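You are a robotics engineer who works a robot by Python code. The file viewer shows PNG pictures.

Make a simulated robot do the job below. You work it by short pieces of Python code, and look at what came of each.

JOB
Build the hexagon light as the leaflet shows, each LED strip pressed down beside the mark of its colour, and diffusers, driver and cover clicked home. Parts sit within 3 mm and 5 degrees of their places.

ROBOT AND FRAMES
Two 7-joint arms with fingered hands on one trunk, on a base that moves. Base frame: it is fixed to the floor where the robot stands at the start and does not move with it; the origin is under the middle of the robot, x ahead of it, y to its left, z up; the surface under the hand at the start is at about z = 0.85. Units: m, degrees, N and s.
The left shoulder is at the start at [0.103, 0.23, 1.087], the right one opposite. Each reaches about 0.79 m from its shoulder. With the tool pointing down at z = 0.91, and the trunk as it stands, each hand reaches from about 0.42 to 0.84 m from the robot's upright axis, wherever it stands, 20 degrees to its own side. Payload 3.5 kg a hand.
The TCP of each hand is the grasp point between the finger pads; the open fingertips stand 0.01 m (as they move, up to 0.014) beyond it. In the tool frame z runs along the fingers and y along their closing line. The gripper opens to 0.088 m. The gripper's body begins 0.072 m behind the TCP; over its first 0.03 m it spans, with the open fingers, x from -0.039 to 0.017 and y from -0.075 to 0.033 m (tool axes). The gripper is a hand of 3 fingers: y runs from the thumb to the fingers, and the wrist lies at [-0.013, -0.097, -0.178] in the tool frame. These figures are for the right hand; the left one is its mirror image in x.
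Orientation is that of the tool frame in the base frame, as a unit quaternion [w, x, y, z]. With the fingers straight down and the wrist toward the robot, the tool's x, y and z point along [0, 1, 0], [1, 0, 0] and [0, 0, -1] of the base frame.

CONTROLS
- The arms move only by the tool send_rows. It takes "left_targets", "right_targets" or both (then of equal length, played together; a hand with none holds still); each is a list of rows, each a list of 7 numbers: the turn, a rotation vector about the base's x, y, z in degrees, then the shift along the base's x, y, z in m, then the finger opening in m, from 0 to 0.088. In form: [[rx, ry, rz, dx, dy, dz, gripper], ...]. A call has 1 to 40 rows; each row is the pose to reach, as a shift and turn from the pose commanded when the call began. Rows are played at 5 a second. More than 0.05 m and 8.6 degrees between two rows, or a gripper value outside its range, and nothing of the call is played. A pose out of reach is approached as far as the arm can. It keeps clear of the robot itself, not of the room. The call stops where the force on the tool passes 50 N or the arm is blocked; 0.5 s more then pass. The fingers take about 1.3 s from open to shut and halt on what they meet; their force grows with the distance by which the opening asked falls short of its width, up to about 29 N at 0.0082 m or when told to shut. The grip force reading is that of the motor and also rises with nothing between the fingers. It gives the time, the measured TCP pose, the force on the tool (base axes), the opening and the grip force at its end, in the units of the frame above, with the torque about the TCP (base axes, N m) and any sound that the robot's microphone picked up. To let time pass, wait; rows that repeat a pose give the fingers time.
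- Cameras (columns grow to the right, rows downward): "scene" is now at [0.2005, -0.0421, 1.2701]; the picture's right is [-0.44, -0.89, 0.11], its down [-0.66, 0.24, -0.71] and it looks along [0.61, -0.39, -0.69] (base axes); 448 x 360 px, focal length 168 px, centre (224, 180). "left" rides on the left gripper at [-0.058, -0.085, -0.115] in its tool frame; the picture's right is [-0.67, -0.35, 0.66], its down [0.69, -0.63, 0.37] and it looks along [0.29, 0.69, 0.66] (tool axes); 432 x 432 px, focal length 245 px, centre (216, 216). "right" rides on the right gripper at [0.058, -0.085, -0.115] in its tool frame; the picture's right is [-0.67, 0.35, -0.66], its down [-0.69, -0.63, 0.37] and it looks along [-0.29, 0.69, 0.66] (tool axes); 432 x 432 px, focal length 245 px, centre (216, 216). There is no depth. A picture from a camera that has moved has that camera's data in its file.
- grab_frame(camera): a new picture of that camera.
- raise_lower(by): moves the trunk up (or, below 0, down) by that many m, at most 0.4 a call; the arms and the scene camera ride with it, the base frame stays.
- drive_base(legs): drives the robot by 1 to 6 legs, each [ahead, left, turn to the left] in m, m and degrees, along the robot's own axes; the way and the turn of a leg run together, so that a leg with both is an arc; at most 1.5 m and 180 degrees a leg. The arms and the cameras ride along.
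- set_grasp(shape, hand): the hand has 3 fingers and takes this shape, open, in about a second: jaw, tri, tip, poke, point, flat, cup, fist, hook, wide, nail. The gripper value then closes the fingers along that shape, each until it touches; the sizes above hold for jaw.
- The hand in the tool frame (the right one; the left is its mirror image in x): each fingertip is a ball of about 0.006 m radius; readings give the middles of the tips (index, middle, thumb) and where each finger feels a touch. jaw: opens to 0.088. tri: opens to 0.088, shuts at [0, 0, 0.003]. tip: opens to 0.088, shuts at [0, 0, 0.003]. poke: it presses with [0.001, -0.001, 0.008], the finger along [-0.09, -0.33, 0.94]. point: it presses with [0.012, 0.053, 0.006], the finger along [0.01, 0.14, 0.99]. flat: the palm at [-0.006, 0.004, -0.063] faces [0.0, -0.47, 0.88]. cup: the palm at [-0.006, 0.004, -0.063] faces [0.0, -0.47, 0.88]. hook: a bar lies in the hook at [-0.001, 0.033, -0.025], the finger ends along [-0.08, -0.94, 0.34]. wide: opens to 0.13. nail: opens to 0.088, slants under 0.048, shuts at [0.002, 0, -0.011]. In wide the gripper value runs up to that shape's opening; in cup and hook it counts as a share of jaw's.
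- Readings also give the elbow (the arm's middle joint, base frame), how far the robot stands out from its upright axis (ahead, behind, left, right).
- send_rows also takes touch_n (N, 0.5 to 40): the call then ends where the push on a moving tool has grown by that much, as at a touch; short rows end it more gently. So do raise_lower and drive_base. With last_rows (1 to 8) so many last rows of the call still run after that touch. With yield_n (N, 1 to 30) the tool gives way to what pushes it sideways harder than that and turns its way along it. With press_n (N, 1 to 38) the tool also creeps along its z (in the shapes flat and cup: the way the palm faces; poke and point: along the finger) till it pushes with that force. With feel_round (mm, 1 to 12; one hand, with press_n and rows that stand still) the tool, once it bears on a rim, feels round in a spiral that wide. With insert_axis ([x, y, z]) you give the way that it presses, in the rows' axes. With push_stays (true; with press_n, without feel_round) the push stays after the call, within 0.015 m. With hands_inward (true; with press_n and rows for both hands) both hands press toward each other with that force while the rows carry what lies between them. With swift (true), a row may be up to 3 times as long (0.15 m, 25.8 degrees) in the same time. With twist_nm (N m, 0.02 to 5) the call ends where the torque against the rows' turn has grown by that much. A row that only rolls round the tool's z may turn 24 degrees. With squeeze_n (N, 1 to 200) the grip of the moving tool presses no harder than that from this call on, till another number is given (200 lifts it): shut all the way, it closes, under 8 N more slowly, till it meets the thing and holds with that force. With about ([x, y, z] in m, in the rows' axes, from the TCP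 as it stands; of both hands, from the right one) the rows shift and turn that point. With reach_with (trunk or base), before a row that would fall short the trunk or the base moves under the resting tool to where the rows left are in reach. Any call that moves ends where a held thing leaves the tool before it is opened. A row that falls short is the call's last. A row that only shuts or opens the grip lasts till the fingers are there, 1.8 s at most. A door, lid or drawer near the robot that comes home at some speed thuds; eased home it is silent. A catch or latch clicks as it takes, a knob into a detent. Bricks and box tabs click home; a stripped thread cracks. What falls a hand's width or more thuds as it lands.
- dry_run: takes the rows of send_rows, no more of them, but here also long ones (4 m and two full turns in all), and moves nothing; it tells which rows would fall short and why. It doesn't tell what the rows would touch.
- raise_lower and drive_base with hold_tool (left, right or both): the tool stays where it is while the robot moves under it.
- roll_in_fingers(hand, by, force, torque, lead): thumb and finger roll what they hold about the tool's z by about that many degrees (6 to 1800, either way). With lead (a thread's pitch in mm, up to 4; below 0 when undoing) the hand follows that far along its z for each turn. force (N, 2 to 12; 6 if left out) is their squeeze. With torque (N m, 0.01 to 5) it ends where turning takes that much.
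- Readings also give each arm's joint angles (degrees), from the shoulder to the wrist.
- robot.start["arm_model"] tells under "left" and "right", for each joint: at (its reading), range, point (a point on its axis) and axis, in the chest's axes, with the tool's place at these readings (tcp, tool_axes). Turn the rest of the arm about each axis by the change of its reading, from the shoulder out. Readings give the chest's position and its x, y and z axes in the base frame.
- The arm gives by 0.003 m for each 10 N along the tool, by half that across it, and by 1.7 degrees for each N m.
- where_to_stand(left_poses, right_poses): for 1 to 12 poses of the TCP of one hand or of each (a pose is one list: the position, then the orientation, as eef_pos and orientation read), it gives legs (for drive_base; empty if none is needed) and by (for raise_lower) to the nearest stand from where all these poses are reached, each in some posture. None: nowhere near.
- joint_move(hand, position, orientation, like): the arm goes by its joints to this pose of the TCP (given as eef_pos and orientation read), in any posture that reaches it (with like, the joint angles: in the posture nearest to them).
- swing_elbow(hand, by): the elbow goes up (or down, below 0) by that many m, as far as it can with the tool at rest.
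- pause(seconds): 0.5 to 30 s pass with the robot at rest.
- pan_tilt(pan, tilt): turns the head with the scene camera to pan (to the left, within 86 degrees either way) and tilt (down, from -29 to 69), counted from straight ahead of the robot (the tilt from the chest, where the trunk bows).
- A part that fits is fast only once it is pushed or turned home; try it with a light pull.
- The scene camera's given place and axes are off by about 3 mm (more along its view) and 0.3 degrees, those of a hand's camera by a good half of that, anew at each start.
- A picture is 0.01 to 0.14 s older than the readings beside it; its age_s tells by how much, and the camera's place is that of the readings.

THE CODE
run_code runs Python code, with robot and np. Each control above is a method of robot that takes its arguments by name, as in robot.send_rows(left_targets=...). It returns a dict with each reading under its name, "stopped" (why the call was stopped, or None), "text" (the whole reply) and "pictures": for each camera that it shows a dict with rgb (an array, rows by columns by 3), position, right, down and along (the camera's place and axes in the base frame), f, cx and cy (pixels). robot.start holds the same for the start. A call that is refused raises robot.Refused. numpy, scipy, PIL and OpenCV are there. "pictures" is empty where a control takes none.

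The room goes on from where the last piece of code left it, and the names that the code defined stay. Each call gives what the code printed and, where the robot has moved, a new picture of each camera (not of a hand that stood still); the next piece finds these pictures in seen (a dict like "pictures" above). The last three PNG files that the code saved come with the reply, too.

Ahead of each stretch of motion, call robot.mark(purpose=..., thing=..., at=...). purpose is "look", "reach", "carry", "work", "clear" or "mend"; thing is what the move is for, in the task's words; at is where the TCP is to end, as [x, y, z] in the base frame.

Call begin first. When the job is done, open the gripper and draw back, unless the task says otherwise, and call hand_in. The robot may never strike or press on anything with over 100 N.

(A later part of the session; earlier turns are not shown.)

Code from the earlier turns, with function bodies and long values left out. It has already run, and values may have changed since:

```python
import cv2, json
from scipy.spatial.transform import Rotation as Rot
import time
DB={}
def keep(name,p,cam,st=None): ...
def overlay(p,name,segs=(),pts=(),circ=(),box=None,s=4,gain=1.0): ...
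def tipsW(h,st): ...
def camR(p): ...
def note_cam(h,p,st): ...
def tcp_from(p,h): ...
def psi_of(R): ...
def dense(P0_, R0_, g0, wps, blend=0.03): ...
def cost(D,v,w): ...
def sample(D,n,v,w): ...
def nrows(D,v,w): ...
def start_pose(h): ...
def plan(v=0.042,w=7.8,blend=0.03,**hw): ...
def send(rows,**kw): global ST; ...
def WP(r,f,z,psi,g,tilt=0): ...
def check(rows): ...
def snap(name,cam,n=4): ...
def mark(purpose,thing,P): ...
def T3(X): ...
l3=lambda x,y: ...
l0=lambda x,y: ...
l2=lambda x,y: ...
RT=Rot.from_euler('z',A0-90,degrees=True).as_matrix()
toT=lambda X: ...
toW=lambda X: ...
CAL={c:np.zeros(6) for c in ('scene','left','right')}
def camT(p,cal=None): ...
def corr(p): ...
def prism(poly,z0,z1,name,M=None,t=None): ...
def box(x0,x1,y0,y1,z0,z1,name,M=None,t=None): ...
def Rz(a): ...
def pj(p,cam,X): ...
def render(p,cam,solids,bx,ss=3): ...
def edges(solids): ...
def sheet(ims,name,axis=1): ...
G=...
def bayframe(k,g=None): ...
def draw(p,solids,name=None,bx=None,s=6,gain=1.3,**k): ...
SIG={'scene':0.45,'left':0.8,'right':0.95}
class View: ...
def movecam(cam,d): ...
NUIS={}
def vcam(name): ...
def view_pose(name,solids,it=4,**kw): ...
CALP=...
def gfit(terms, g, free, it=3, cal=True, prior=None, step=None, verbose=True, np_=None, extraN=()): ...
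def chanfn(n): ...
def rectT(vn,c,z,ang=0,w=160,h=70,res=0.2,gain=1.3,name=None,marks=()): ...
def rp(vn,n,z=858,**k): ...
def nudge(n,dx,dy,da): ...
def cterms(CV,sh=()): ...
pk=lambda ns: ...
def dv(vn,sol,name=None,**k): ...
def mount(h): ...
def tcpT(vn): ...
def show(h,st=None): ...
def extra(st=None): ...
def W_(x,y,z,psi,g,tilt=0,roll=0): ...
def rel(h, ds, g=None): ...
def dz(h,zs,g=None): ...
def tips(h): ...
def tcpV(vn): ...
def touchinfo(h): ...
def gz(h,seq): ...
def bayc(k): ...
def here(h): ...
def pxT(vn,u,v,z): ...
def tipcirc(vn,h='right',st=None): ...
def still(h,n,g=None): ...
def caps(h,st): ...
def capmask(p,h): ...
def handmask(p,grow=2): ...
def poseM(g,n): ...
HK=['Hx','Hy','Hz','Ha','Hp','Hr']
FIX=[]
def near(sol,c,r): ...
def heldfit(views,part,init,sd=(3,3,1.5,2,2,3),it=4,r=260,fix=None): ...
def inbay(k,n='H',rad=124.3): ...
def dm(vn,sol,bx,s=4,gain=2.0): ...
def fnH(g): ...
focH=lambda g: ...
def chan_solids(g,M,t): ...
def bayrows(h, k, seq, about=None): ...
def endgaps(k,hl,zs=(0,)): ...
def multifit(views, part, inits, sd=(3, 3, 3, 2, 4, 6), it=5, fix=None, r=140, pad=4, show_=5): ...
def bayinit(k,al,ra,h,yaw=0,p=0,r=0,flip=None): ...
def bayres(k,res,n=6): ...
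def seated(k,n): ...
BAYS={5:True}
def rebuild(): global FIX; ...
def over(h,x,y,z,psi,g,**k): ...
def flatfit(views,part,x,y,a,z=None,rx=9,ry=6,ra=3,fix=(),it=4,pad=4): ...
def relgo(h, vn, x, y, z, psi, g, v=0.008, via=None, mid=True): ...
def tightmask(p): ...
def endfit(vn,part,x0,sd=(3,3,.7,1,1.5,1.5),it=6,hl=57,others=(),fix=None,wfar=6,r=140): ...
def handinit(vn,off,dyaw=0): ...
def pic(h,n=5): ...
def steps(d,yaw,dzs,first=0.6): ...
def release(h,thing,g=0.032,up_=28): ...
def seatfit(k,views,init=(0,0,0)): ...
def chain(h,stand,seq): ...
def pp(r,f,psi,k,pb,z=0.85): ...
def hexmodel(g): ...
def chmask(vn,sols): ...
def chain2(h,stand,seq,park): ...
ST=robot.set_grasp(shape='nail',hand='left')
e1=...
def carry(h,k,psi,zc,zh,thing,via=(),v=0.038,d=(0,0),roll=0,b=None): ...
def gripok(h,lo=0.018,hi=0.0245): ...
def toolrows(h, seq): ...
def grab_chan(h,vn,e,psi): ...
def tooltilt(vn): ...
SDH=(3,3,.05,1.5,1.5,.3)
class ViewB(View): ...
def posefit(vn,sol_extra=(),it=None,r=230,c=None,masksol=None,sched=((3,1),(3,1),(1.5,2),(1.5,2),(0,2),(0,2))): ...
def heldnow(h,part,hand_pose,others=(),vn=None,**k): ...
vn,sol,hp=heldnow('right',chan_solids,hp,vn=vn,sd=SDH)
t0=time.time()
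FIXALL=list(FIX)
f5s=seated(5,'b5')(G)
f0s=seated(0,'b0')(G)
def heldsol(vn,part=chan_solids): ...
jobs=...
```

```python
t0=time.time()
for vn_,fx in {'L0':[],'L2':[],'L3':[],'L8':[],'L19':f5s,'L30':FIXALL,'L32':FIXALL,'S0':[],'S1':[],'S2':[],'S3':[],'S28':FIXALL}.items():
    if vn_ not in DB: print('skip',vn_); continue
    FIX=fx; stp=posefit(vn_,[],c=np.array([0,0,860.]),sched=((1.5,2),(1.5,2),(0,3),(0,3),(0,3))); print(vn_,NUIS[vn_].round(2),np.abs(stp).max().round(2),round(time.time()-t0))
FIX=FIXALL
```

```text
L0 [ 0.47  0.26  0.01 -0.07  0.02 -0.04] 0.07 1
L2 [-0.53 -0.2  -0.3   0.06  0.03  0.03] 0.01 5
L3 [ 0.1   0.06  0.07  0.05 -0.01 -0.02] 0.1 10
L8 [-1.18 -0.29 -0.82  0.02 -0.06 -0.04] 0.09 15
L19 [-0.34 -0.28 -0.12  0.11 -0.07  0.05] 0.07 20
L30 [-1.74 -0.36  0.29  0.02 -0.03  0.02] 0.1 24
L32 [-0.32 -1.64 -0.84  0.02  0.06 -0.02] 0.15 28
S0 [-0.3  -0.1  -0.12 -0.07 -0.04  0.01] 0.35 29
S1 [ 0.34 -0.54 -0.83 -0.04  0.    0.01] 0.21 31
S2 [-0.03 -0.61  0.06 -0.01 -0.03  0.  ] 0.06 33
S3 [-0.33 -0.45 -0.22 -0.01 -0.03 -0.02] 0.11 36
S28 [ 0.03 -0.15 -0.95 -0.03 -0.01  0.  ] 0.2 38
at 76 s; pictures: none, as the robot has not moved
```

```python
t0=time.time()
jobs={'R0':([],[]),'R7':([],chanfn('c5')(G)),'R8':([],chanfn('c5')(G)),'R9':([],chanfn('c5')(G)),'R12':([],heldsol('R12')),'R14':([],heldsol('R14')),'R16':(f5s,[]),
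      'R19':(f5s,heldsol('R19')),'R22':(f5s,heldsol('R22')),'R24':(f5s,heldsol('R24')),'R25':(f5s,f0s),'R27':(f5s,f0s),'R29':(FIXALL,[]),'R33':(FIXALL,heldsol('R33'))}
for vn_,(fx,mk_) in jobs.items():
    FIX=fx; stp=posefit(vn_,mk_,c=np.array([0,0,860.]) if vn_ in('R0',) else None,sched=((3,1),(1.5,2),(1.5,2),(0,2),(0,2))); print(vn_,NUIS[vn_].round(2),np.abs(stp).max().round(2),round(time.time()-t0))
FIX=FIXALL
CALV=list(jobs)+['R35','L0','L2','L3','L8','L19','L30','L32','S0','S1','S2','S3','S28']
def regress(views,apply=False):
    cams=['scene','left','right']; A=[];b=[]
    c=np.array([G['hx'],G['hy'],G['zt']+G['hp']])
    for v in views:
        p=DB[v]; o,R=vcam(v); ci=cams.index(p['cam']); d=NUIS[v]; r=o-c
        J=np.zeros((6,23)); J[:,6*ci:6*ci+6]=np.eye(6)
        J[:3,18:21]=-R.T; J[:3,21]=-R.T@np.cross([0,0,1],r)*np.pi/180; J[3:,21]=-R.T@[0,0,1]; J[:3,22]=-R.T@r/100
        w=1/np.array([.7,.7,.7,.08,.08,.08]); A.append(J*w[:,None]); b.append(d*w)
    for i,cn in enumerate(cams):
        J=np.zeros((6,23)); J[:,6*i:6*i+6]=np.diag(1/CALP[cn]); A.append(J); b.append(-CAL[cn]/CALP[cn])
    A=np.vstack(A);b=np.concatenate(b); x=np.linalg.lstsq(A,b,rcond=None)[0]; sd=np.sqrt(np.diag(np.linalg.inv(A.T@A)))
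    for i,cn in enumerate(cams): print(cn,'CAL',(CAL[cn]+x[6*i:6*i+6]).round(2),'d',x[6*i:6*i+6].round(2),sd[6*i:6*i+3].round(2))
    print('hex shift',x[18:21].round(2),sd[18:21].round(2),'yaw %.3f scale %.3f%% (%.3f)'%(x[21],x[22],sd[22]),'chi',np.sqrt(np.mean((A@x-b)**2)).round(2))
    return x
xr=regress(CALV)
```

```text
R0 [ 0.78  0.77 -0.14  0.03 -0.02 -0.04] 0.07 4
R7 [-0.32 -1.09  0.64  0.06  0.11  0.13] 0.03 7
R8 [ 1.22 -1.23 -0.75 -0.01  0.12  0.09] 0.1 10
R9 [ 0.13 -0.58 -0.77 -0.02  0.04 -0.  ] 0.19 14
R12 [ 0.83  0.81 -0.71 -0.04  0.09 -0.02] 0.1 19
R14 [-0.4   0.96 -0.54  0.01 -0.01 -0.02] 0.06 27
R16 [ 0.13 -0.07 -1.3  -0.15 -0.01 -0.07] 0.06 32
R19 [-0.16 -0.45 -0.95 -0.02 -0.02 -0.13] 0.08 37
R22 [-0.22 -0.22 -1.95 -0.05 -0.02 -0.07] 0.06 44
R24 [ 0.6  -1.16 -1.1  -0.14  0.04 -0.08] 0.05 52
R25 [-0.07 -0.86 -0.85 -0.08 -0.05 -0.04] 0.09 57
R27 [-0.31 -0.4  -1.49 -0.07  0.04 -0.08] 0.09 61
R29 [ 0.49  0.44 -0.69 -0.11 -0.04 -0.06] 0.02 71
R33 [ 0.28  0.66 -2.54  0.39  0.08 -0.02] 0.2 82
scene CAL [-0.86  1.29 -0.13 -0.24 -0.09  0.18] d [-0.5   0.06 -2.2  -0.03  0.06  0.15] [0.46 0.59 0.91]
left CAL [ 1.16  0.36  0.99  0.1  -0.02 -0.14] d [-1.07 -0.17 -1.34  0.14  0.06  0.12] [0.66 0.47 0.7 ]
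right CAL [ 1.09 -0.45 -1.16 -0.03  0.11 -0.05] d [ 0.43  0.08 -1.88 -0.13  0.08  0.09] [0.64 0.42 0.64]
hex shift [ 0.48 -0.67  0.19] [0.24 0.24 0.94] yaw -0.172 scale 0.294% (0.093) chi 0.77
at 76 s; pictures: none, as the robot has not moved
```

```python
def apply_reg(x):
    c=np.array([G['hx'],G['hy'],G['zt']+G['hp']]); old={v:vcam(v) for v in NUIS if v in DB}
    for i,cn in enumerate(['scene','left','right']): CAL[cn]=CAL[cn]+x[6*i:6*i+6]
    s=1+x[22]/100; Q=Rz(x[21])
    G['hx']+=x[18];G['hy']+=x[19];G['zt']+=x[20];G['ha']+=x[21]
    for k in 'ap ri0 ri1 ro0 ro1 rl m0 m1 ml bf b0 b1 dy dx0 dw0 px'.split(): G[k]*=s
    for v,(o,R) in old.items():
        o2=c+x[18:21]+s*(Q@(o-c)); R2=Q@R; o0,R0_=camT(DB[v]); NUIS[v]=np.r_[R0_.T@(o2-o0),Rot.from_matrix(R0_.T@R2).as_rotvec(degrees=True)]
G['b5y']+=0.35;G['b0y']+=0.35
apply_reg(xr); G['bf']=58.45; G['c_hl']=57.1; rebuild()
for p in DB.values(): p.pop('hmask',None)
RC=(G['ri1']+G['ro0'])/2; print('bay centre',RC,G['ri1'],G['ro0'])
for v in ('R12','R19','R24'):
    sol=endfit(v,chan_solids,handinit(v,(2,-.4,-2.2),0.5),sd=(3,3,1,1.5,1.5,1),fix=f5s if v!='R12' else [],others=['L12'] if v=='R12' else []); inbay(5 if v=='R12' else 0)
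SDH=(3,3,.3,1.5,1.5,.5)
vn,sol,hp=heldnow('right',chan_solids,((2.6,-.6,-2.3),.7,.3,0),vn='R35',sd=SDH); d,da=inbay(1); endgaps(1,57)
```

```text
bay centre 124.87622660725026 106.74138161527371 143.0110715992268
   in hand [ 2.41 -1.1  -2.38] yaw 0.20 last [ 0.01  0.01 -0.01  0.03 -0.01  0.1 ] sd [0.07 0.13 0.1  0.09 0.13 0.4 ]
bay 5 along -0.56 radial 1.46 above plate 16.22 yaw -0.00 pitch -0.43 roll -0.06
   in hand [ 0.42 -0.47 -1.97] yaw 1.33 last [ 0.   -0.03  0.03  0.04  0.05 -0.04] sd [0.13 0.2  0.2  0.22 0.3  0.4 ]
bay 0 along -2.12 radial 2.59 above plate 15.14 yaw 1.66 pitch 0.38 roll -0.62
   in hand [ 0.84 -1.17 -2.85] yaw -0.70 last [-0.   -0.03  0.02  0.03  0.04 -0.03] sd [0.13 0.19 0.18 0.2  0.27 0.37]
bay 0 along -0.52 radial -1.20 above plate 3.14 yaw 0.33 pitch 0.39 roll 0.14
   in hand [ 1.45 -1.11 -2.21] yaw -0.39 last [-0.    0.01 -0.01  0.   -0.   -0.05] sd [0.17 0.13 0.16 0.18 0.24 0.34]
   R35 [] tcp [107.55  60.61 866.17] nuis [-0.41 -1.38 -1.08 -0.3   0.02 -0.05] last [-0.06  0.09  0.11  0.01  0.01  0.06]
bay 1 along -1.25 radial -0.57 above plate 7.46 yaw -0.83 pitch -1.04 roll -0.64
   ends (along,radial,height): [[-58.24, 0.25, 6.43], [55.73, -1.4, 8.49]]
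at 76 s; pictures: none, as the robot has not moved
```

```python
send(bayrows('right',1,[(0.6,0.7,-1.8,0.2),(0.8,1.0,-3.2,.3),(0.8,1.6,-3.9,.3),(0.8,1.8,-4.7,.3),(0.8,1.8,-5.4,.3)]),touch_n=4)
vn,sol,hp=heldnow('right',chan_solids,hp,sd=SDH); d,da=inbay(1); endgaps(1,57)
sheet([dv(vn,sol,s=5,gain=1.7,bx=(100,160,285,350),plain=True),dv(vn,sol,s=5,gain=1.7,bx=(100,160,285,350))],'a.png');
```

```text
right cam [109.9  59.4 862. ] rd [109.6  61.7 862.3] psi -60.54 zax [ 1.55 -2.46] w 0.0202 ff 4.9 F [-0.4 -0.7  2.6] Tq [ 0.02 -0.06  0.03] q [104, 44, -89, 90, 114, -126, 171] stop None t 76.7
    {'right_touch': [[0.0029, 0.0149, -0.0082], None, [0.0016, -0.0119, -0.0113]]}
   in hand [ 1.75 -0.85 -2.27] yaw -0.10 last [-0.02 -0.01  0.02  0.05  0.07 -0.03] sd [0.21 0.13 0.19 0.21 0.28 0.34]
   R36 [] tcp [109.1   60.2  862.62] nuis [-0.41 -1.36 -0.85 -0.23 -0.01 -0.17] last [-0.06  0.05  0.1   0.    0.01  0.05]
bay 1 along -0.43 radial 0.83 above plate 3.95 yaw -0.47 pitch -1.73 roll -0.92
   ends (along,radial,height): [[-57.4, 1.3, 2.23], [56.54, 0.36, 5.67]]
at 77 s; pictures: scene, right, a.png
```

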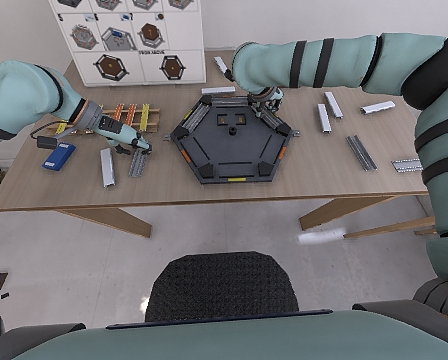

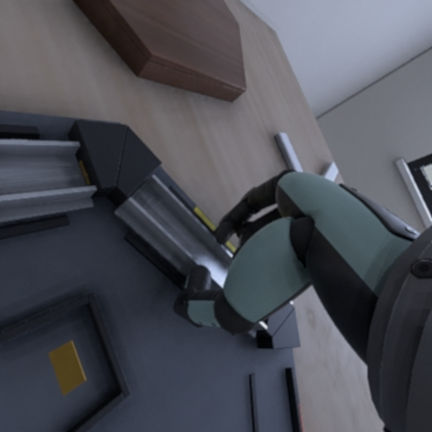

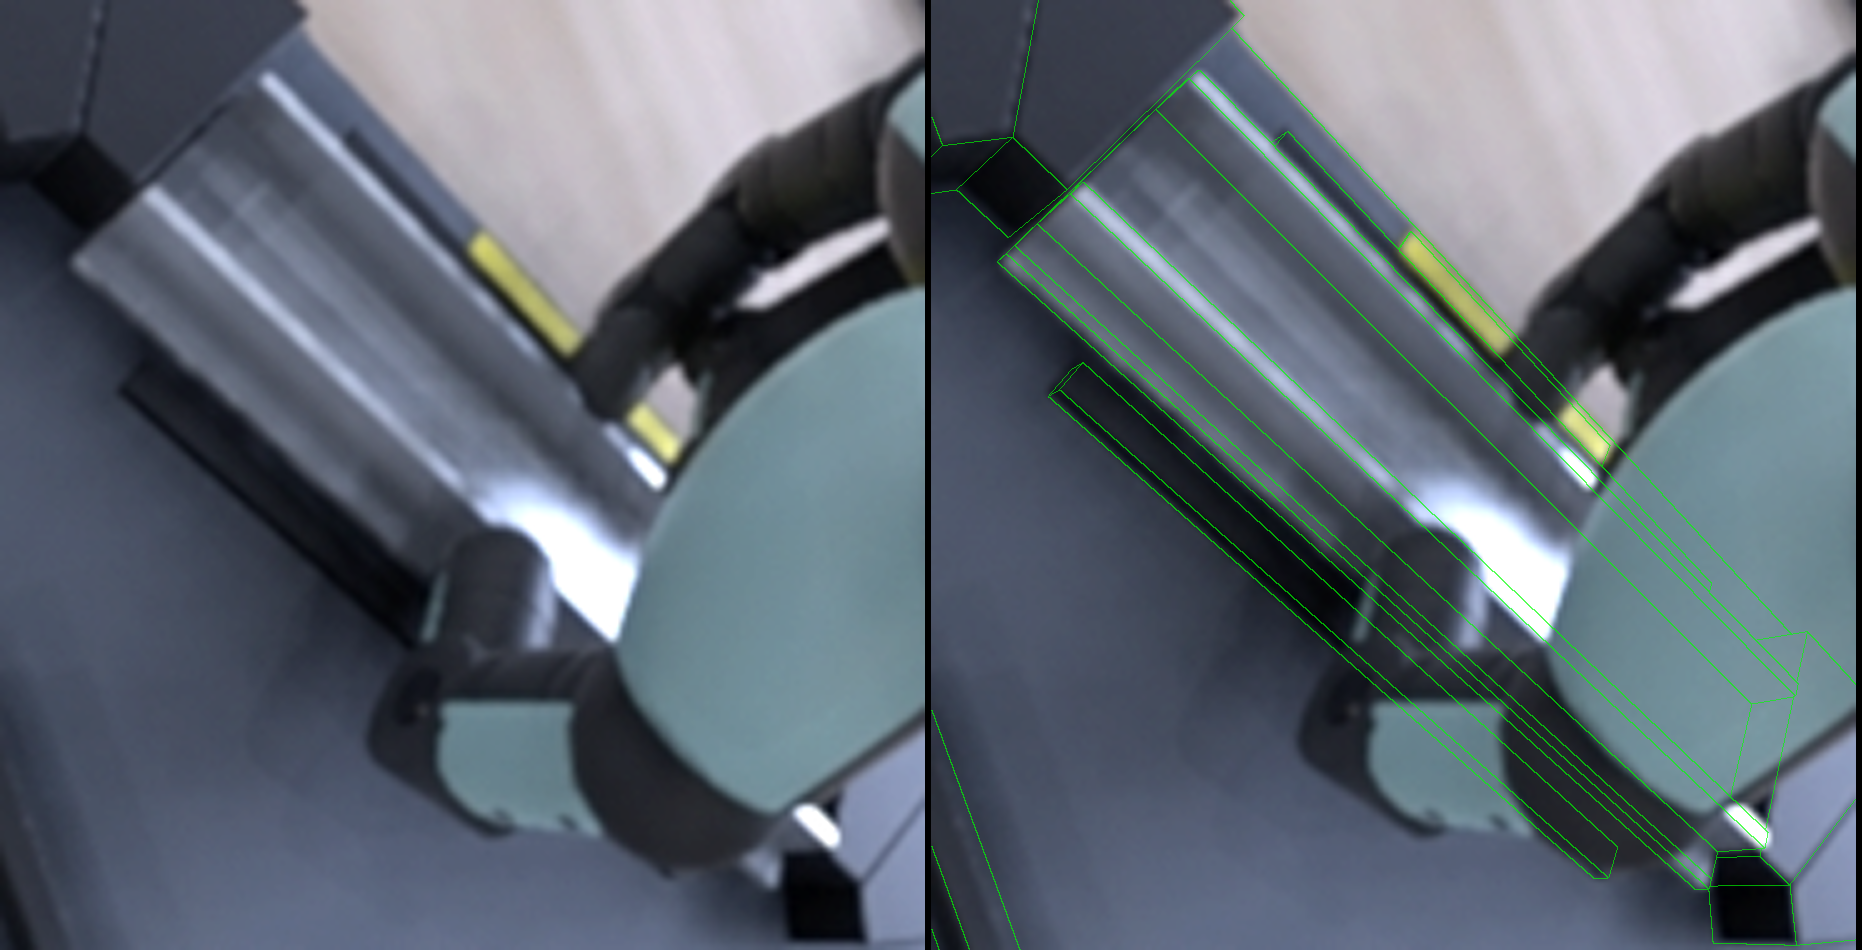

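```python
def release(h,thing,g=0.031,up_=28,unload=0.6):
    P,a=here(h); mark('clear',thing,toW([P[0],P[1],P[2]+up_]))
    send(gz(h,[(unload,0.026),(unload+.3,0.030),(5,g),(15,g),(up_-3,g),(up_,g)]))
def seatcheck(h,k,init,others=(),name='a.png'):
    vn=pic(h); gg=dict(G); x0=bayinit(k,init[0],init[1],0,init[2]); gg.update(zip(HK,x0)); s0=chan_solids(gg,*poseM(gg,'H')); posefit(vn,s0)
    on=[pic(o) for o in others]
    for o in on: posefit(o,s0,c=bayc(k))
    sol=endfit(vn,chan_solids,x0,sd=(3,3,1,2,1,3),it=7,others=on); d,da=inbay(k)
    n='b%d'%k; flip=1 if abs((psi_of(RT@tcpV(vn)[1])+60*k+180)%360-180)<90 else -1
    G[n+'x'],G[n+'y'],G[n+'a']=d[0],d[1]+0.6*d[2]*flip,da; BAYS[k]=True; rebuild()
    bx=(70,180,265,375) if h=='right' else (167,180,362,375)
    sheet([dv(vn,sol,s=5,gain=1.7,bx=bx,plain=True),dv(vn,sol,s=5,gain=1.7,bx=bx)],name); return vn
release('right','channel'); seatcheck('right',1,(-0.4,0.6,-0.4))
```

```text
right cam [109.3  60.7 888.5] rd [109.7  61.5 888.3] psi -60.63 zax [ 1.41 -2.57] w 0.0314 ff 0.1 F [ 0.4 -0.4 -0.5] Tq [ 0.01  0.   -0.01] q [108, 46, -90, 90, 118, -127, 171] stop None t 79.0
   in hand [ 3.   -0.27 26.73] yaw 0.41 last [ 0.1  -0.   -0.1   0.    0.    0.11] sd [0.29 0.21 0.3  0.35 0.49 0.56]
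bay 1 along -0.53 radial 1.57 above plate 0.89 yaw -0.03 pitch -0.25 roll 0.33
at 79 s; pictures: scene, right, a.png
```

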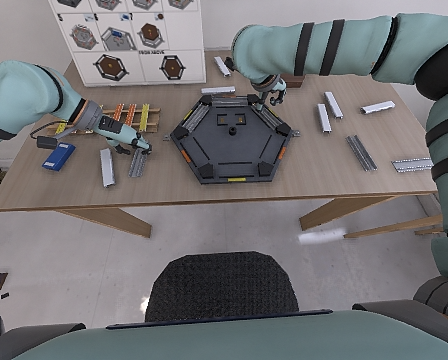

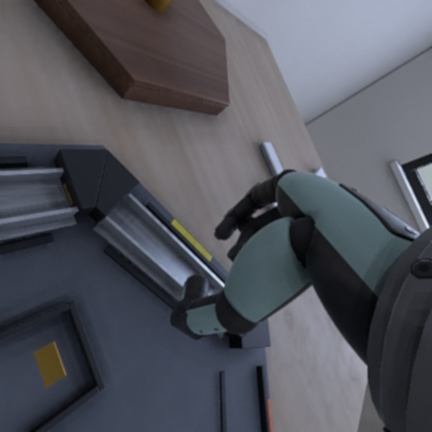

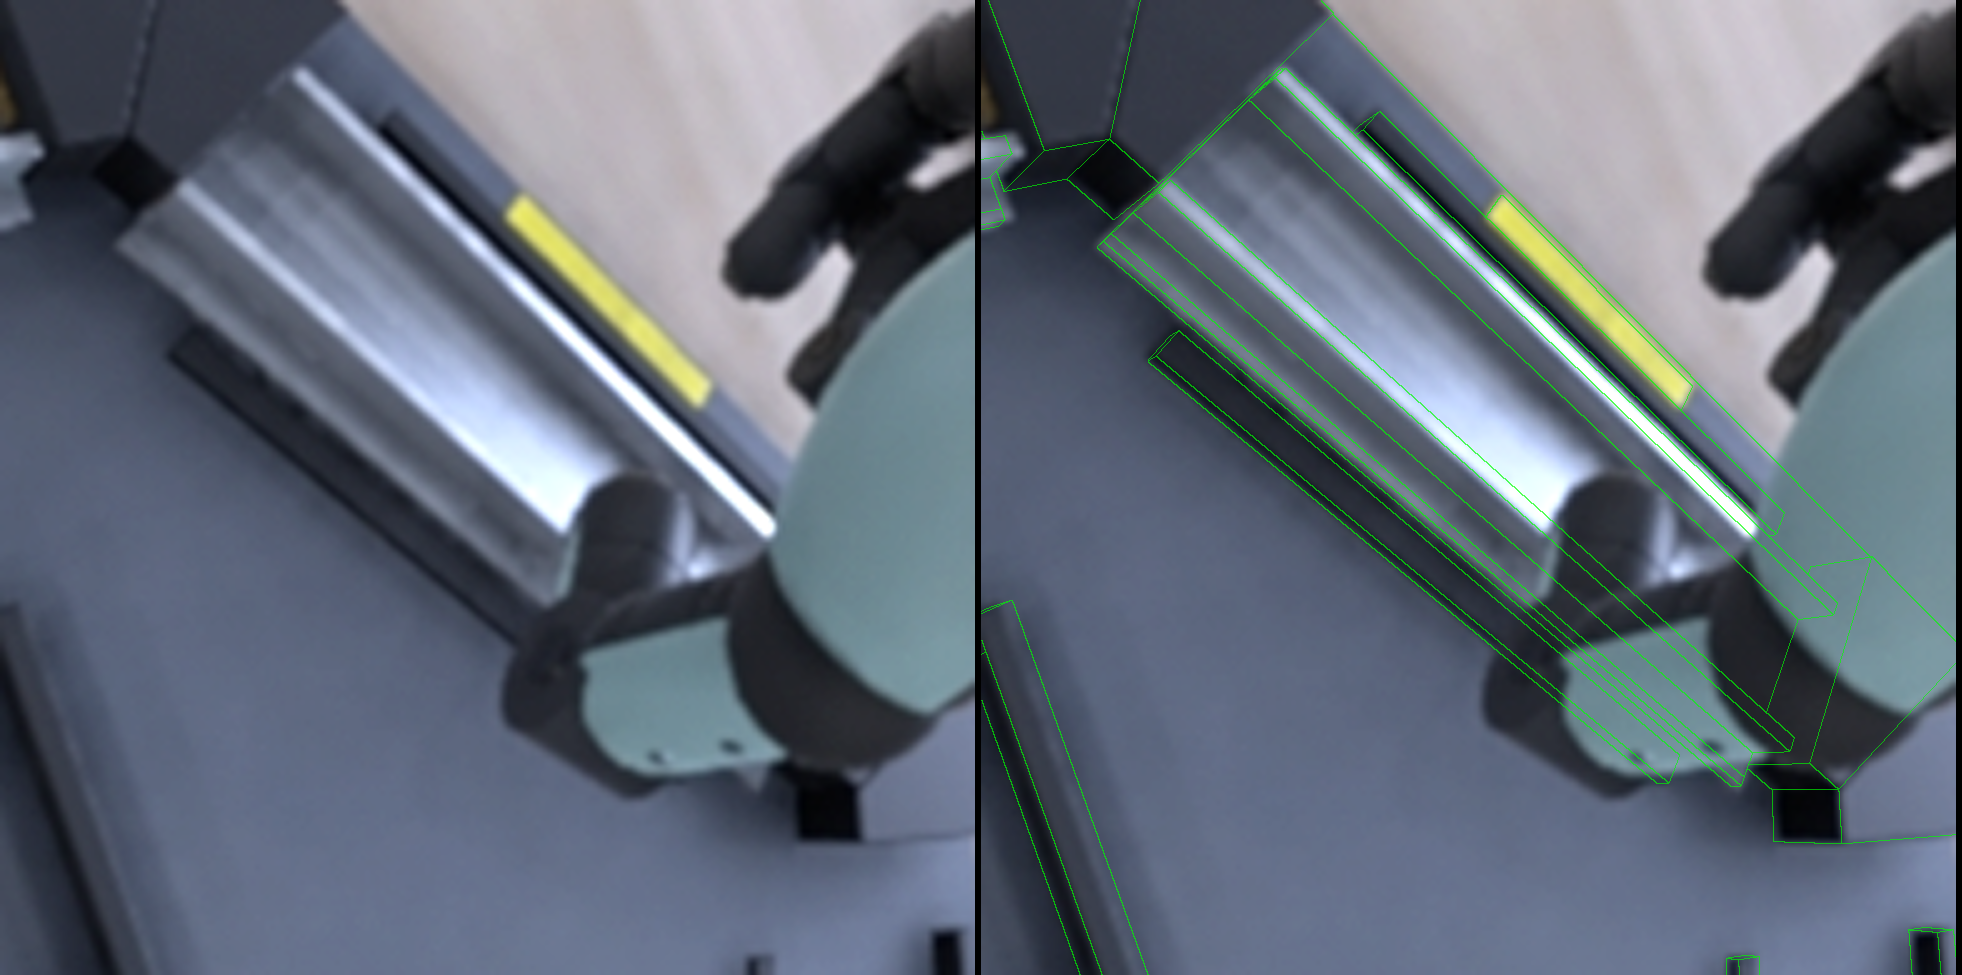

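```python
G['c_wh']=10.1; G['c_ft']=2.8; G['b1y']-=0.3; G['b0y']-=0.3; rebuild()
P,a=here('right')
rows=plan(right=[W_(P[0]+60,P[1]-15,897,-50,0.031),over('right',G['c4x'],G['c4y'],897,G['c4a'],0.030),over('right',G['c4x'],G['c4y'],866,G['c4a'],0.029)])
o=check(rows)
if 'every row' in o['text']:
    mark('reach','channel',toW([G['c4x'],G['c4y'],847])); send(rows)
    vL=pic('left'); posefit(vL,c=np.array([0,0,860.])); print(NUIS[vL].round(2))
    e1,s1=flatfit([vL],chan_solids,*e1,rx=2,ry=2,ra=1); print(tcpV(vL)[0])
    mark('reach','channel',toW([e1[0],e1[1],847]))
    grab_chan('left',vL,e1,e1[2]-180); print(ST['left_fingertips'])
    if gripok('left',hi=0.0235) and carry('left',4,-60,888,876,'channel',d=(0,-0.5)):
        vn,sol,hp=heldnow('left',chan_solids,((-1.5,-.7,-2.3),0,0,0),sd=SDH); d,da=inbay(4); endgaps(4,57)
        dv(vn,sol,'a.png',s=3,gain=1.5,bx=(100,100,432,432));
```

```text
13 rows; every row is in reach
right cam [ 493.6 -120.2  866.1] rd [ 492.9 -120.7  864.7] psi 3.98 zax [-0.31  0.12] w 0.0291 ff 0.0 F [-0.3 -0.7  0.4] Tq [-0.02 -0.01 -0.02] q [79, 127, -96, 110, 128, -28, -12] stop None t 82.7
[-0.   -0.86 -1.06  0.02  0.   -0.01]
fit [-262.57  -71.18   85.98] last [-0. -0.  0.] rms [5.7]
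[-259.7783  -68.0399  867.3769]
left cam [-259.9  -70.3  849. ] rd [-261.8  -69.5  849.1] psi -94.04 zax [0.16 0.23] w 0.0249 ff 0.1 F [-0.6 -0.4 -0.2] Tq [ 0.03  0.01 -0.01] q [56, 74, -40, 111, 134, -81, -30] stop None t 84.9
left cam [-259.   -69.9  849.3] rd [-261.2  -69.7  847.3] psi -93.88 zax [0.36 0.06] w 0.0211 ff 5.0 F [ 0.9 -0.3  2.9] Tq [-0.04 -0.02  0.01] q [56, 74, -40, 110, 134, -81, -30] stop None t 86.2
    {'left_mean force': [0.27, -0.86, 3.03], 'left_touch': [[-0.0032, 0.0121, -0.008], None, [-0.0011, -0.0129, -0.0106]], 'right_mean force': [0.0, 0.11, -0.11]}
[[-0.0021, 0.0165, -0.0108], [0.0066, -0.0032, -0.0399], [-0.0007, -0.0174, -0.0115]]
11 rows; every row is in reach
left cam [-111.   -61.1  872.8] rd [-110.9  -60.5  872. ] psi -60.68 zax [-0.3  -0.16] w 0.0193 ff 4.9 F [ 0.3  0.1 -0.7] Tq [-0.   -0.02 -0.01] q [76, 59, -55, 122, 92, -73, 39] stop None t 89.4
    {'left_touch': [[-0.0017, 0.0116, -0.011], None, [-0.0022, -0.0123, -0.0107]]}
   in hand [-3.15 -1.71 -1.77] yaw 0.31 last [ 0.06 -0.01 -0.06  0.09  0.11  0.05] sd [0.14 0.18 0.19 0.19 0.26 0.33]
   L39 [] tcp [-110.64  -61.04  873.21] nuis [-0.33 -0.48 -0.06 -0.01  0.    0.04] last [ 0.04  0.07 -0.01 -0.   -0.   -0.02]
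bay 4 along -0.60 radial 2.40 above plate 14.15 yaw -0.18 pitch -0.17 roll -0.58
   ends (along,radial,height): [[56.4, 2.22, 13.98], [-57.6, 2.58, 14.32]]
at 89 s; pictures: scene, right, left, a.png
```

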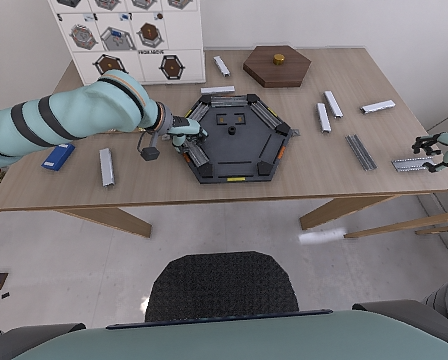

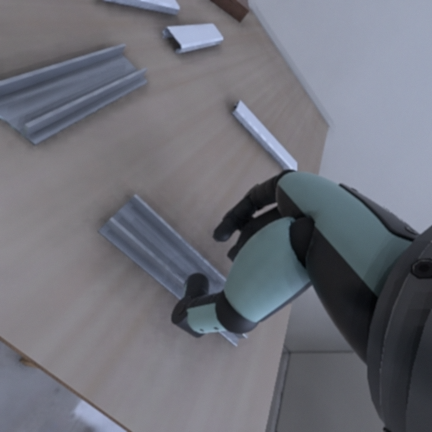

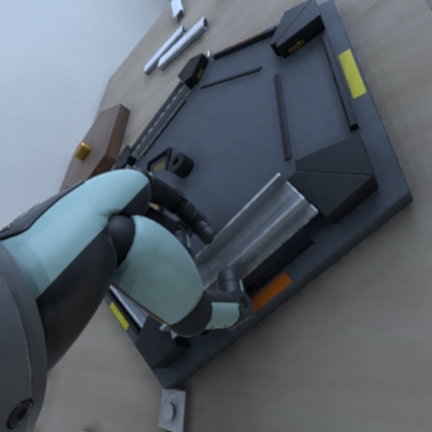

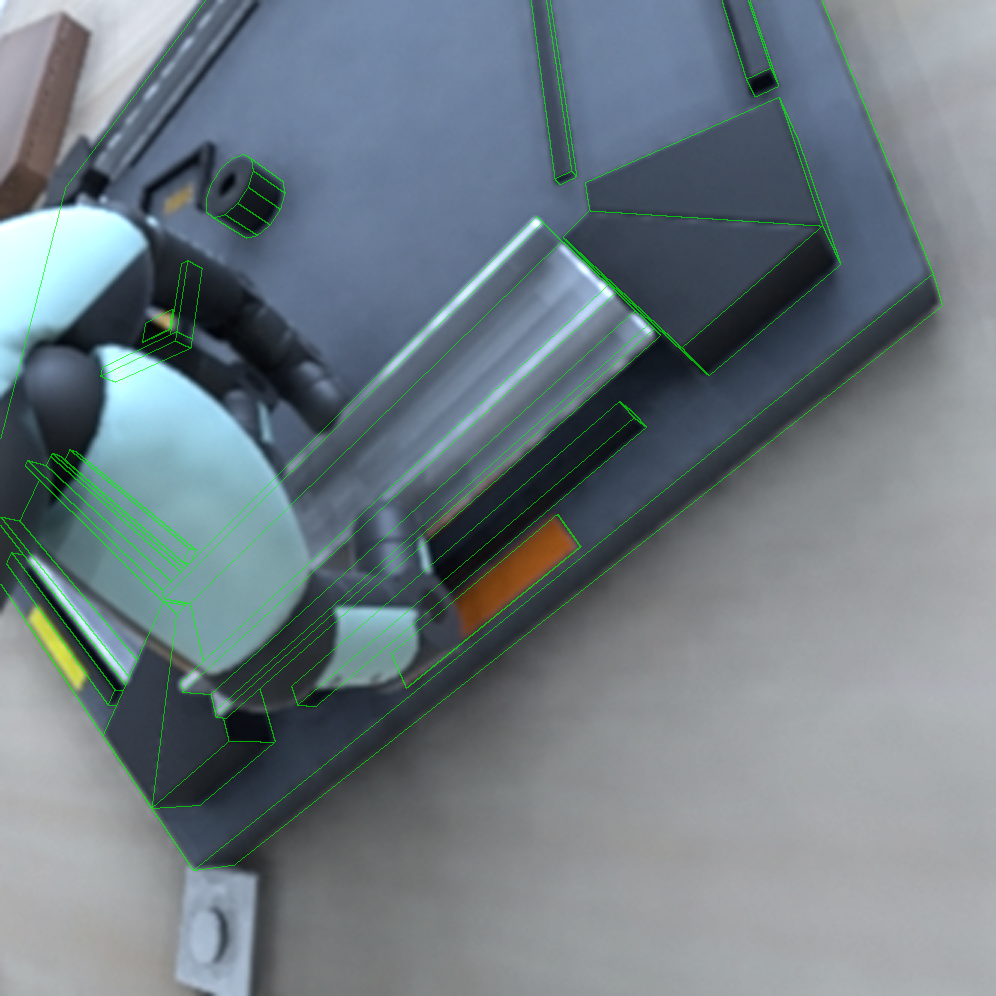

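```python
send(bayrows('left',4,[(0.5,-1.4,0.2,0.1),(0.55,-2.1,0,.15),(0.55,-2.1,-2.2,.15),(0.55,-2.1,-4.7,.15),(0.55,-2.1,-6.8,.15)]),touch_n=4)
vn,sol,hp=heldnow('left',chan_solids,hp,sd=SDH); d,da=inbay(4); endgaps(4,57)
dv(vn,sol,'a.png',s=5,gain=1.5,bx=(140,155,340,350));
```

```text
left cam [-109.4  -60.5  866.8] rd [-111.5  -60.1  865.6] psi -60.12 zax [-0.21 -0.2 ] w 0.0193 ff 5.3 F [ 0.6 -0.2 -1.1] Tq [0.02 0.01 0.  ] q [75, 58, -56, 122, 91, -73, 40] stop None t 90.7
    {'left_touch': [[-0.0018, 0.0112, -0.0101], None, [-0.0009, -0.013, -0.0113]]}
   in hand [-1.43 -0.76 -2.07] yaw 0.03 last [ 0.11  0.01  0.12 -0.12  0.61 -0.05] sd [0.32 0.43 0.28 0.58 0.78 0.48]
   L40 [] tcp [-109.85  -59.84  866.95] nuis [-0.62  0.31  0.12 -0.06  0.03  0.17] last [-0.09  0.06 -0.03 -0.01  0.04 -0.02]
bay 4 along 1.76 radial 0.14 above plate 8.17 yaw 0.02 pitch 3.59 roll -0.72
   ends (along,radial,height): [[58.64, 0.16, 11.75], [-55.13, 0.11, 4.6]]
at 91 s; pictures: scene, left, a.png
```

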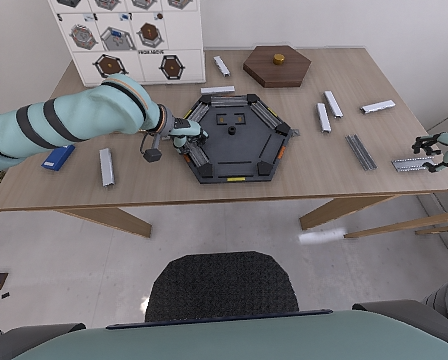

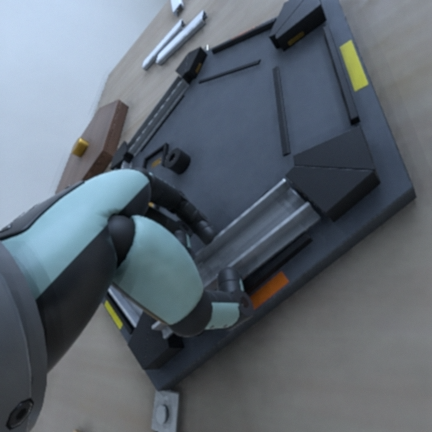

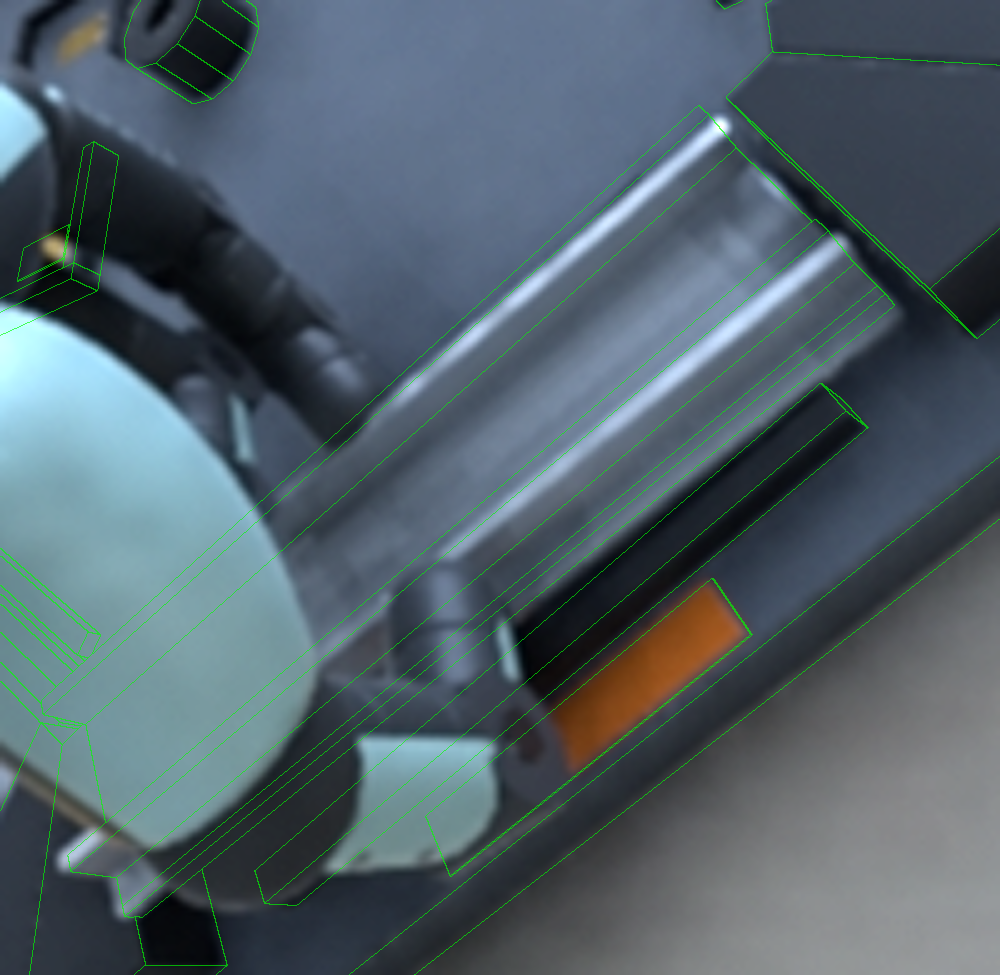

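```python
send(bayrows('left',4,[(-1.1,0.1,0,0),(-2.1,0.2,0,0),(-2.2,0.2,-1.2,0),(-1.9,0.2,-2.6,0),(-1.7,0.2,-3.6,0)]),touch_n=5)
vn,sol,hp=heldnow('left',chan_solids,((-2,-1.2,-2),0,3,0),sd=(3,3,.3,1.5,3,.5),it=8); d,da=inbay(4); endgaps(4,57)
sheet([dv(vn,sol,s=5,gain=1.5,bx=(145,160,335,350),plain=True),dv(vn,sol,s=5,gain=1.5,bx=(145,160,335,350))],'a.png');
```

```text
left cam [-109.1  -61.2  862.7] rd [-110.   -61.7  863. ] psi -60.21 zax [-0.29 -0.08] w 0.0193 ff 4.7 F [-0.5  1.9  0.2] Tq [-0.04  0.01  0.01] q [74, 58, -56, 122, 90, -72, 40] stop None t 92.0
    {'left_touch': [[-0.0024, 0.0115, -0.01], None, [-0.0024, -0.0124, -0.0112]]}
   in hand [-3.24 -2.59 -1.81] yaw -1.47 last [-0.13 -0.05 -0.07  0.07 -0.27  0.23] sd [0.21 0.3  0.23 0.31 0.47 0.45]
   L41 [] tcp [-109.27  -61.23  863.19] nuis [-0.41 -0.13 -0.42 -0.03  0.05  0.02] last [-0.08  0.08 -0.04 -0.01  0.04 -0.03]
bay 4 along -1.55 radial 2.17 above plate 4.17 yaw -1.50 pitch -1.69 roll 0.21
   ends (along,radial,height): [[55.41, 0.68, 2.5], [-58.5, 3.65, 5.85]]
at 92 s; pictures: scene, left, a.png
```

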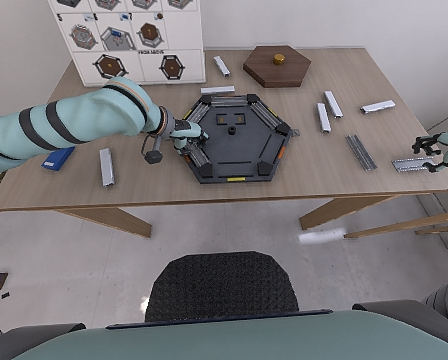

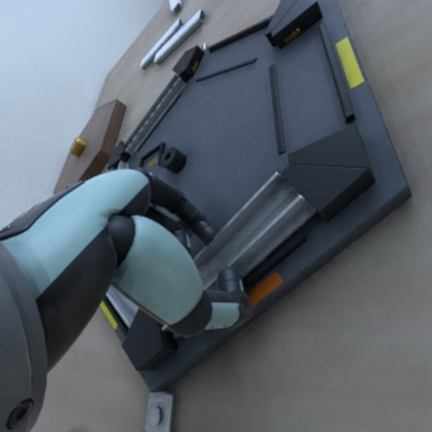

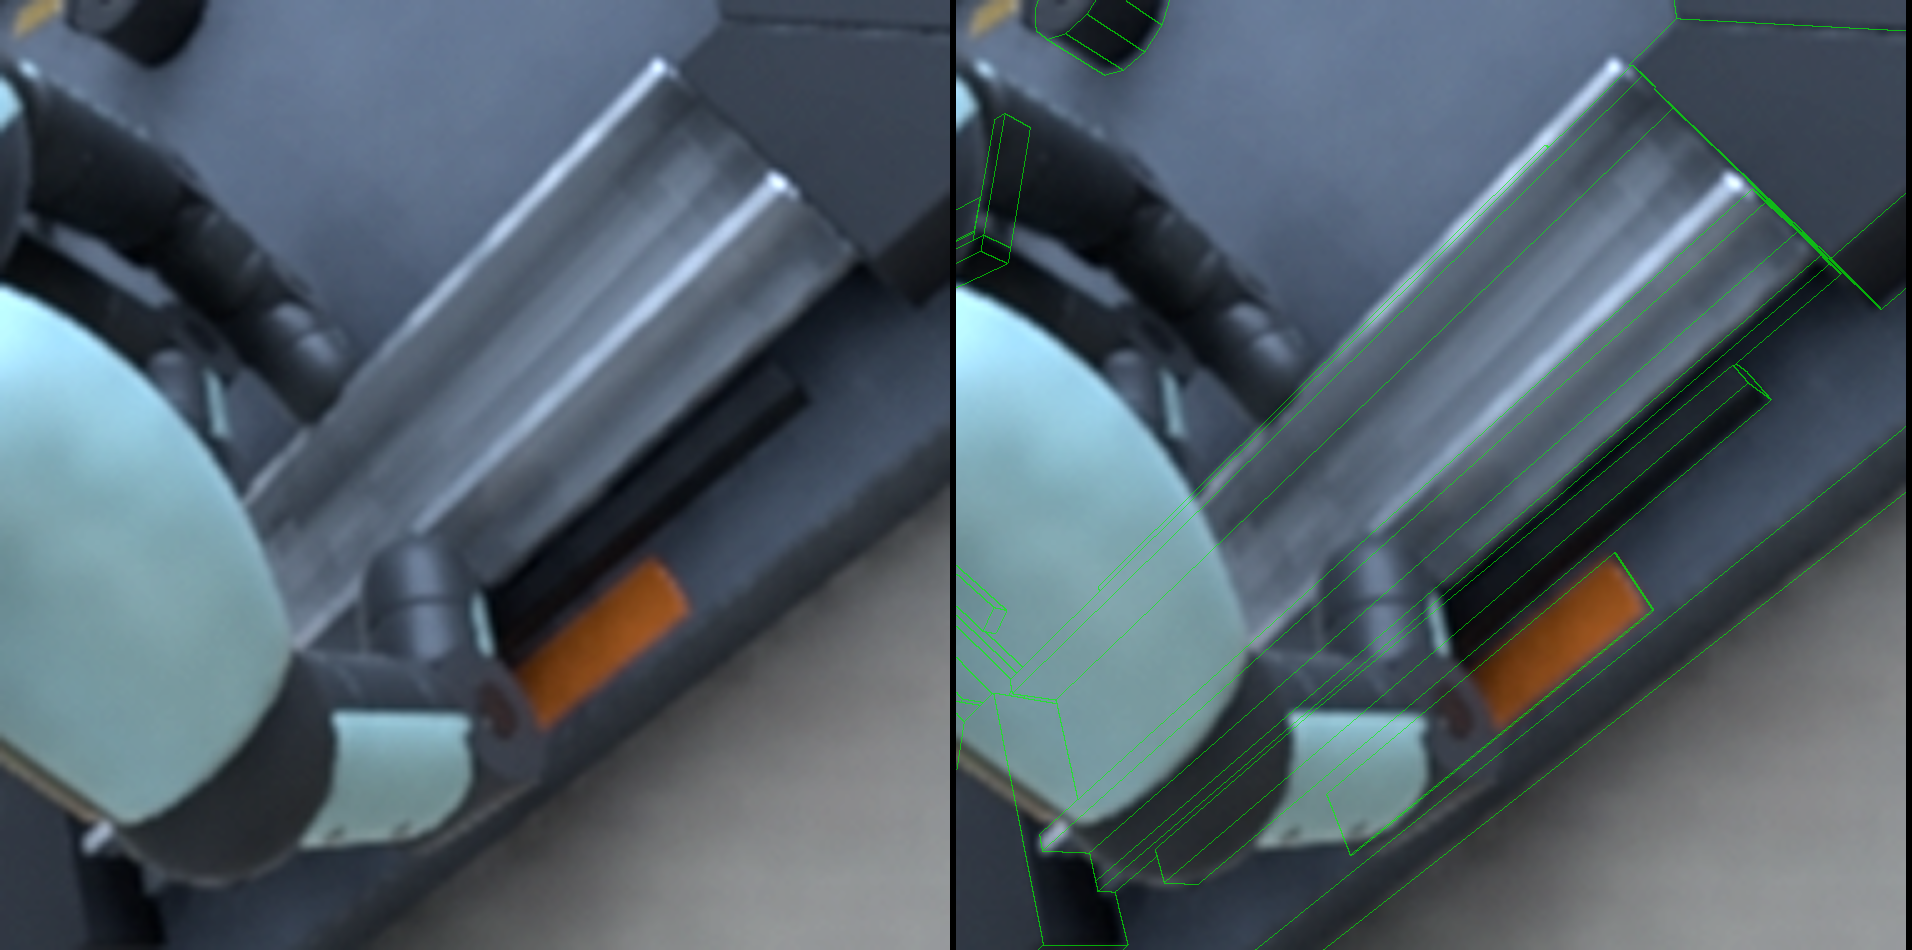

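```python
def endfit(vn,part,x0,sd=(3,3,.7,1,1.5,1.5),it=None,hl=57,others=(),fix=None,wfar=5,r=140,sched=(2.5,2.5,1.5,1.5,0.7,0,0,0),wo=.5):
    p=DB[vn]; cam=vcam(vn); x=np.array(x0,float); mu=x.copy(); sd=np.array(sd,float)
    base=near(hexmodel(G)+(FIX if fix is None else fix),x[:3],r)
    def mk(e):
        gg=dict(G); gg.update(zip(HK,e)); return part(gg,*poseM(gg,'H'))
    yy,xx=np.mgrid[:432,:432]; hm_=tightmask(p); last=None
    for blur in sched:
        if blur!=last:
            gg=dict(G); gg.update(zip(HK,x)); M,t=poseM(gg,'H')
            ends=[M@[s*hl,0,4]+t for s in (1,-1)]; ends.sort(key=lambda e:np.linalg.norm(e-cam[0]))
            q=pj(p,cam,ends[1])[0]; far=np.hypot(xx-q[0],yy-q[1])<34; k=dict(blur=blur,focus=mk(x),hp=4+2*blur,ss=3 if blur<1 else 2)
            Vs=[(cam,ViewB(p,base+mk(x),cam=cam,pad=5+int(blur),mask=hm_|far,use_hand=False,**k),.25)]
            if blur<2: Vs.append((cam,ViewB(p,base+mk(x),cam=cam,pad=7,mask=hm_|~far,use_hand=False,**k),.25*wfar*(1 if blur<1 else .3)))
            for o in others:
                k['blur']=blur*0.5; Vs.append((vcam(o),ViewB(DB[o],base+mk(x),cam=vcam(o),pad=4,**k),wo))
            last=blur
        Hh=np.diag(1/sd**2); b=(mu-x)/sd**2
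        for cm,v,w in Vs:
            if not v.ok: continue
            def build(dd):
                e=x.copy()
                for k_ in dd: e[k_]+=dd[k_]
                return cm,base+mk(e)
            u=(0.45+.25*blur)*np.linalg.norm(x[:3]-cm[0])/v.p['f']; A,gv=v.normal(build,range(6),[u,u,u,u*1.2,u*1.5,u*5]); Hh=Hh+w*A; b=b+w*gv
        d=np.linalg.solve(Hh,b); x=x+1.3*d
    G.update(zip(HK,x)); P,R=tcpV(vn)
    print('   in hand',(R.T@(x[:3]-P)).round(2),'yaw %.2f'%((x[3]-psi_of(RT@R)+90)%180-90),'last',d.round(2),'sd',np.sqrt(np.diag(np.linalg.inv(Hh))).round(2))
    return base+mk(x)
x0=handinit(vn,(-3,-1.5,-2),0); x0[4]=-3
sol=endfit(vn,chan_solids,x0,sd=(3,3,.3,1.5,3,.5)); d,da=inbay(4); endgaps(4,57)
dv(vn,sol,'a.png',s=5,gain=1.5,bx=(145,160,335,350));
```

```text
in hand [-3.03 -1.58 -1.66] yaw 0.19 last [ 0.05  0.13 -0.09  0.02  0.05  0.06] sd [0.16 0.21 0.18 0.21 0.28 0.32]
bay 4 along -1.33 radial 1.15 above plate 4.01 yaw 0.17 pitch -1.84 roll -0.86
   ends (along,radial,height): [[55.64, 1.32, 2.18], [-58.3, 0.98, 5.84]]
at 92 s; pictures: a.png
```

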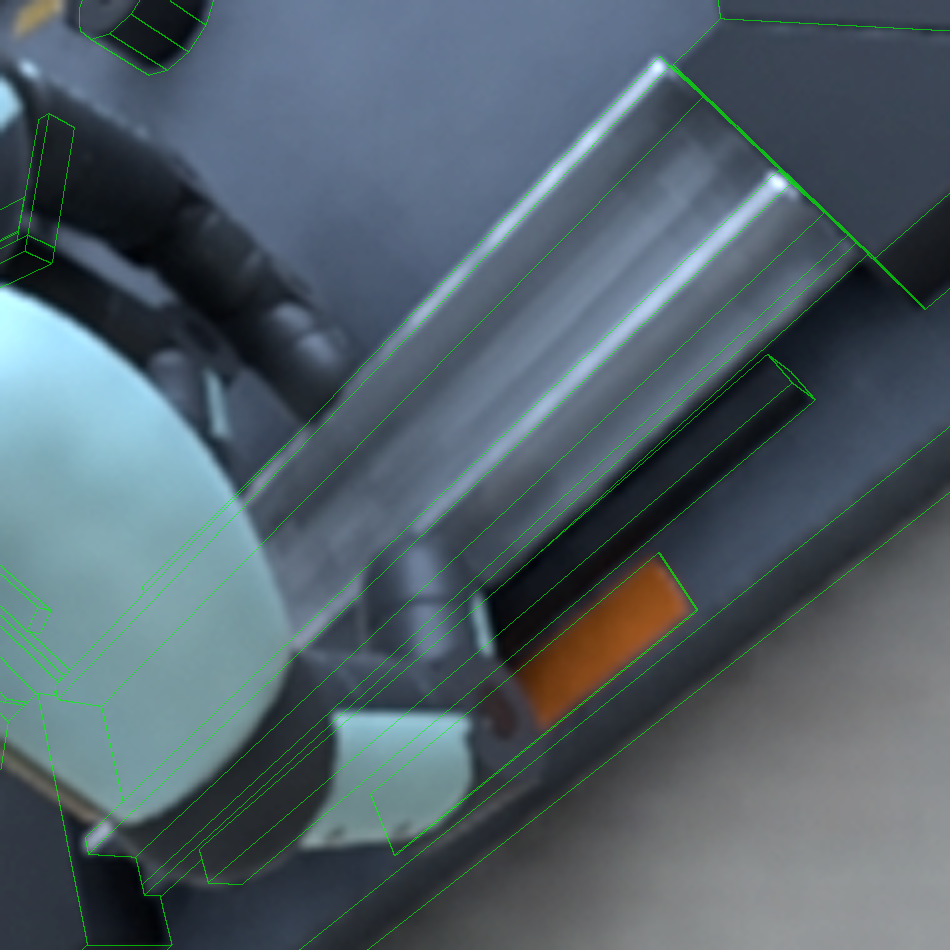

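```python
send(bayrows('left',4,[(0.7,-0.4,-0.7,0),(0.8,-0.5,-1.6,0),(0.8,-0.5,-2.3,0)]),touch_n=3.5)
release('left','channel'); seatcheck('left',4,(-0.6,0.6,0))
```

```text
left cam [-110.1  -60.3  861.2] rd [-110.4  -62.2  862.2] psi -60.25 zax [-0.27 -0.09] w 0.0197 ff 5.1 F [-0.1 -0.   2. ] Tq [-0.02  0.02  0.  ] q [74, 58, -56, 122, 90, -72, 40] stop None t 92.8
    {'left_touch': [[-0.0017, 0.0119, -0.0104], None, [-0.0014, -0.0156, -0.0087]]}
left cam [-109.5  -61.2  888.2] rd [-109.7  -61.   886.8] psi -60.12 zax [-0.24 -0.1 ] w 0.0303 ff 0.0 F [0.4 0.7 0.5] Tq [-0.04 -0.04  0.02] q [78, 59, -55, 123, 95, -74, 41] stop None t 94.9
   in hand [-1.49 -0.6  29.78] yaw -0.07 last [ 0.09  0.14 -0.07 -0.06  0.08 -0.33] sd [0.15 0.21 0.13 0.18 0.18 0.44]
bay 4 along 0.41 radial 0.51 above plate -1.96 yaw -0.07 pitch -0.07 roll 5.93
at 95 s; pictures: scene, left, a.png
```

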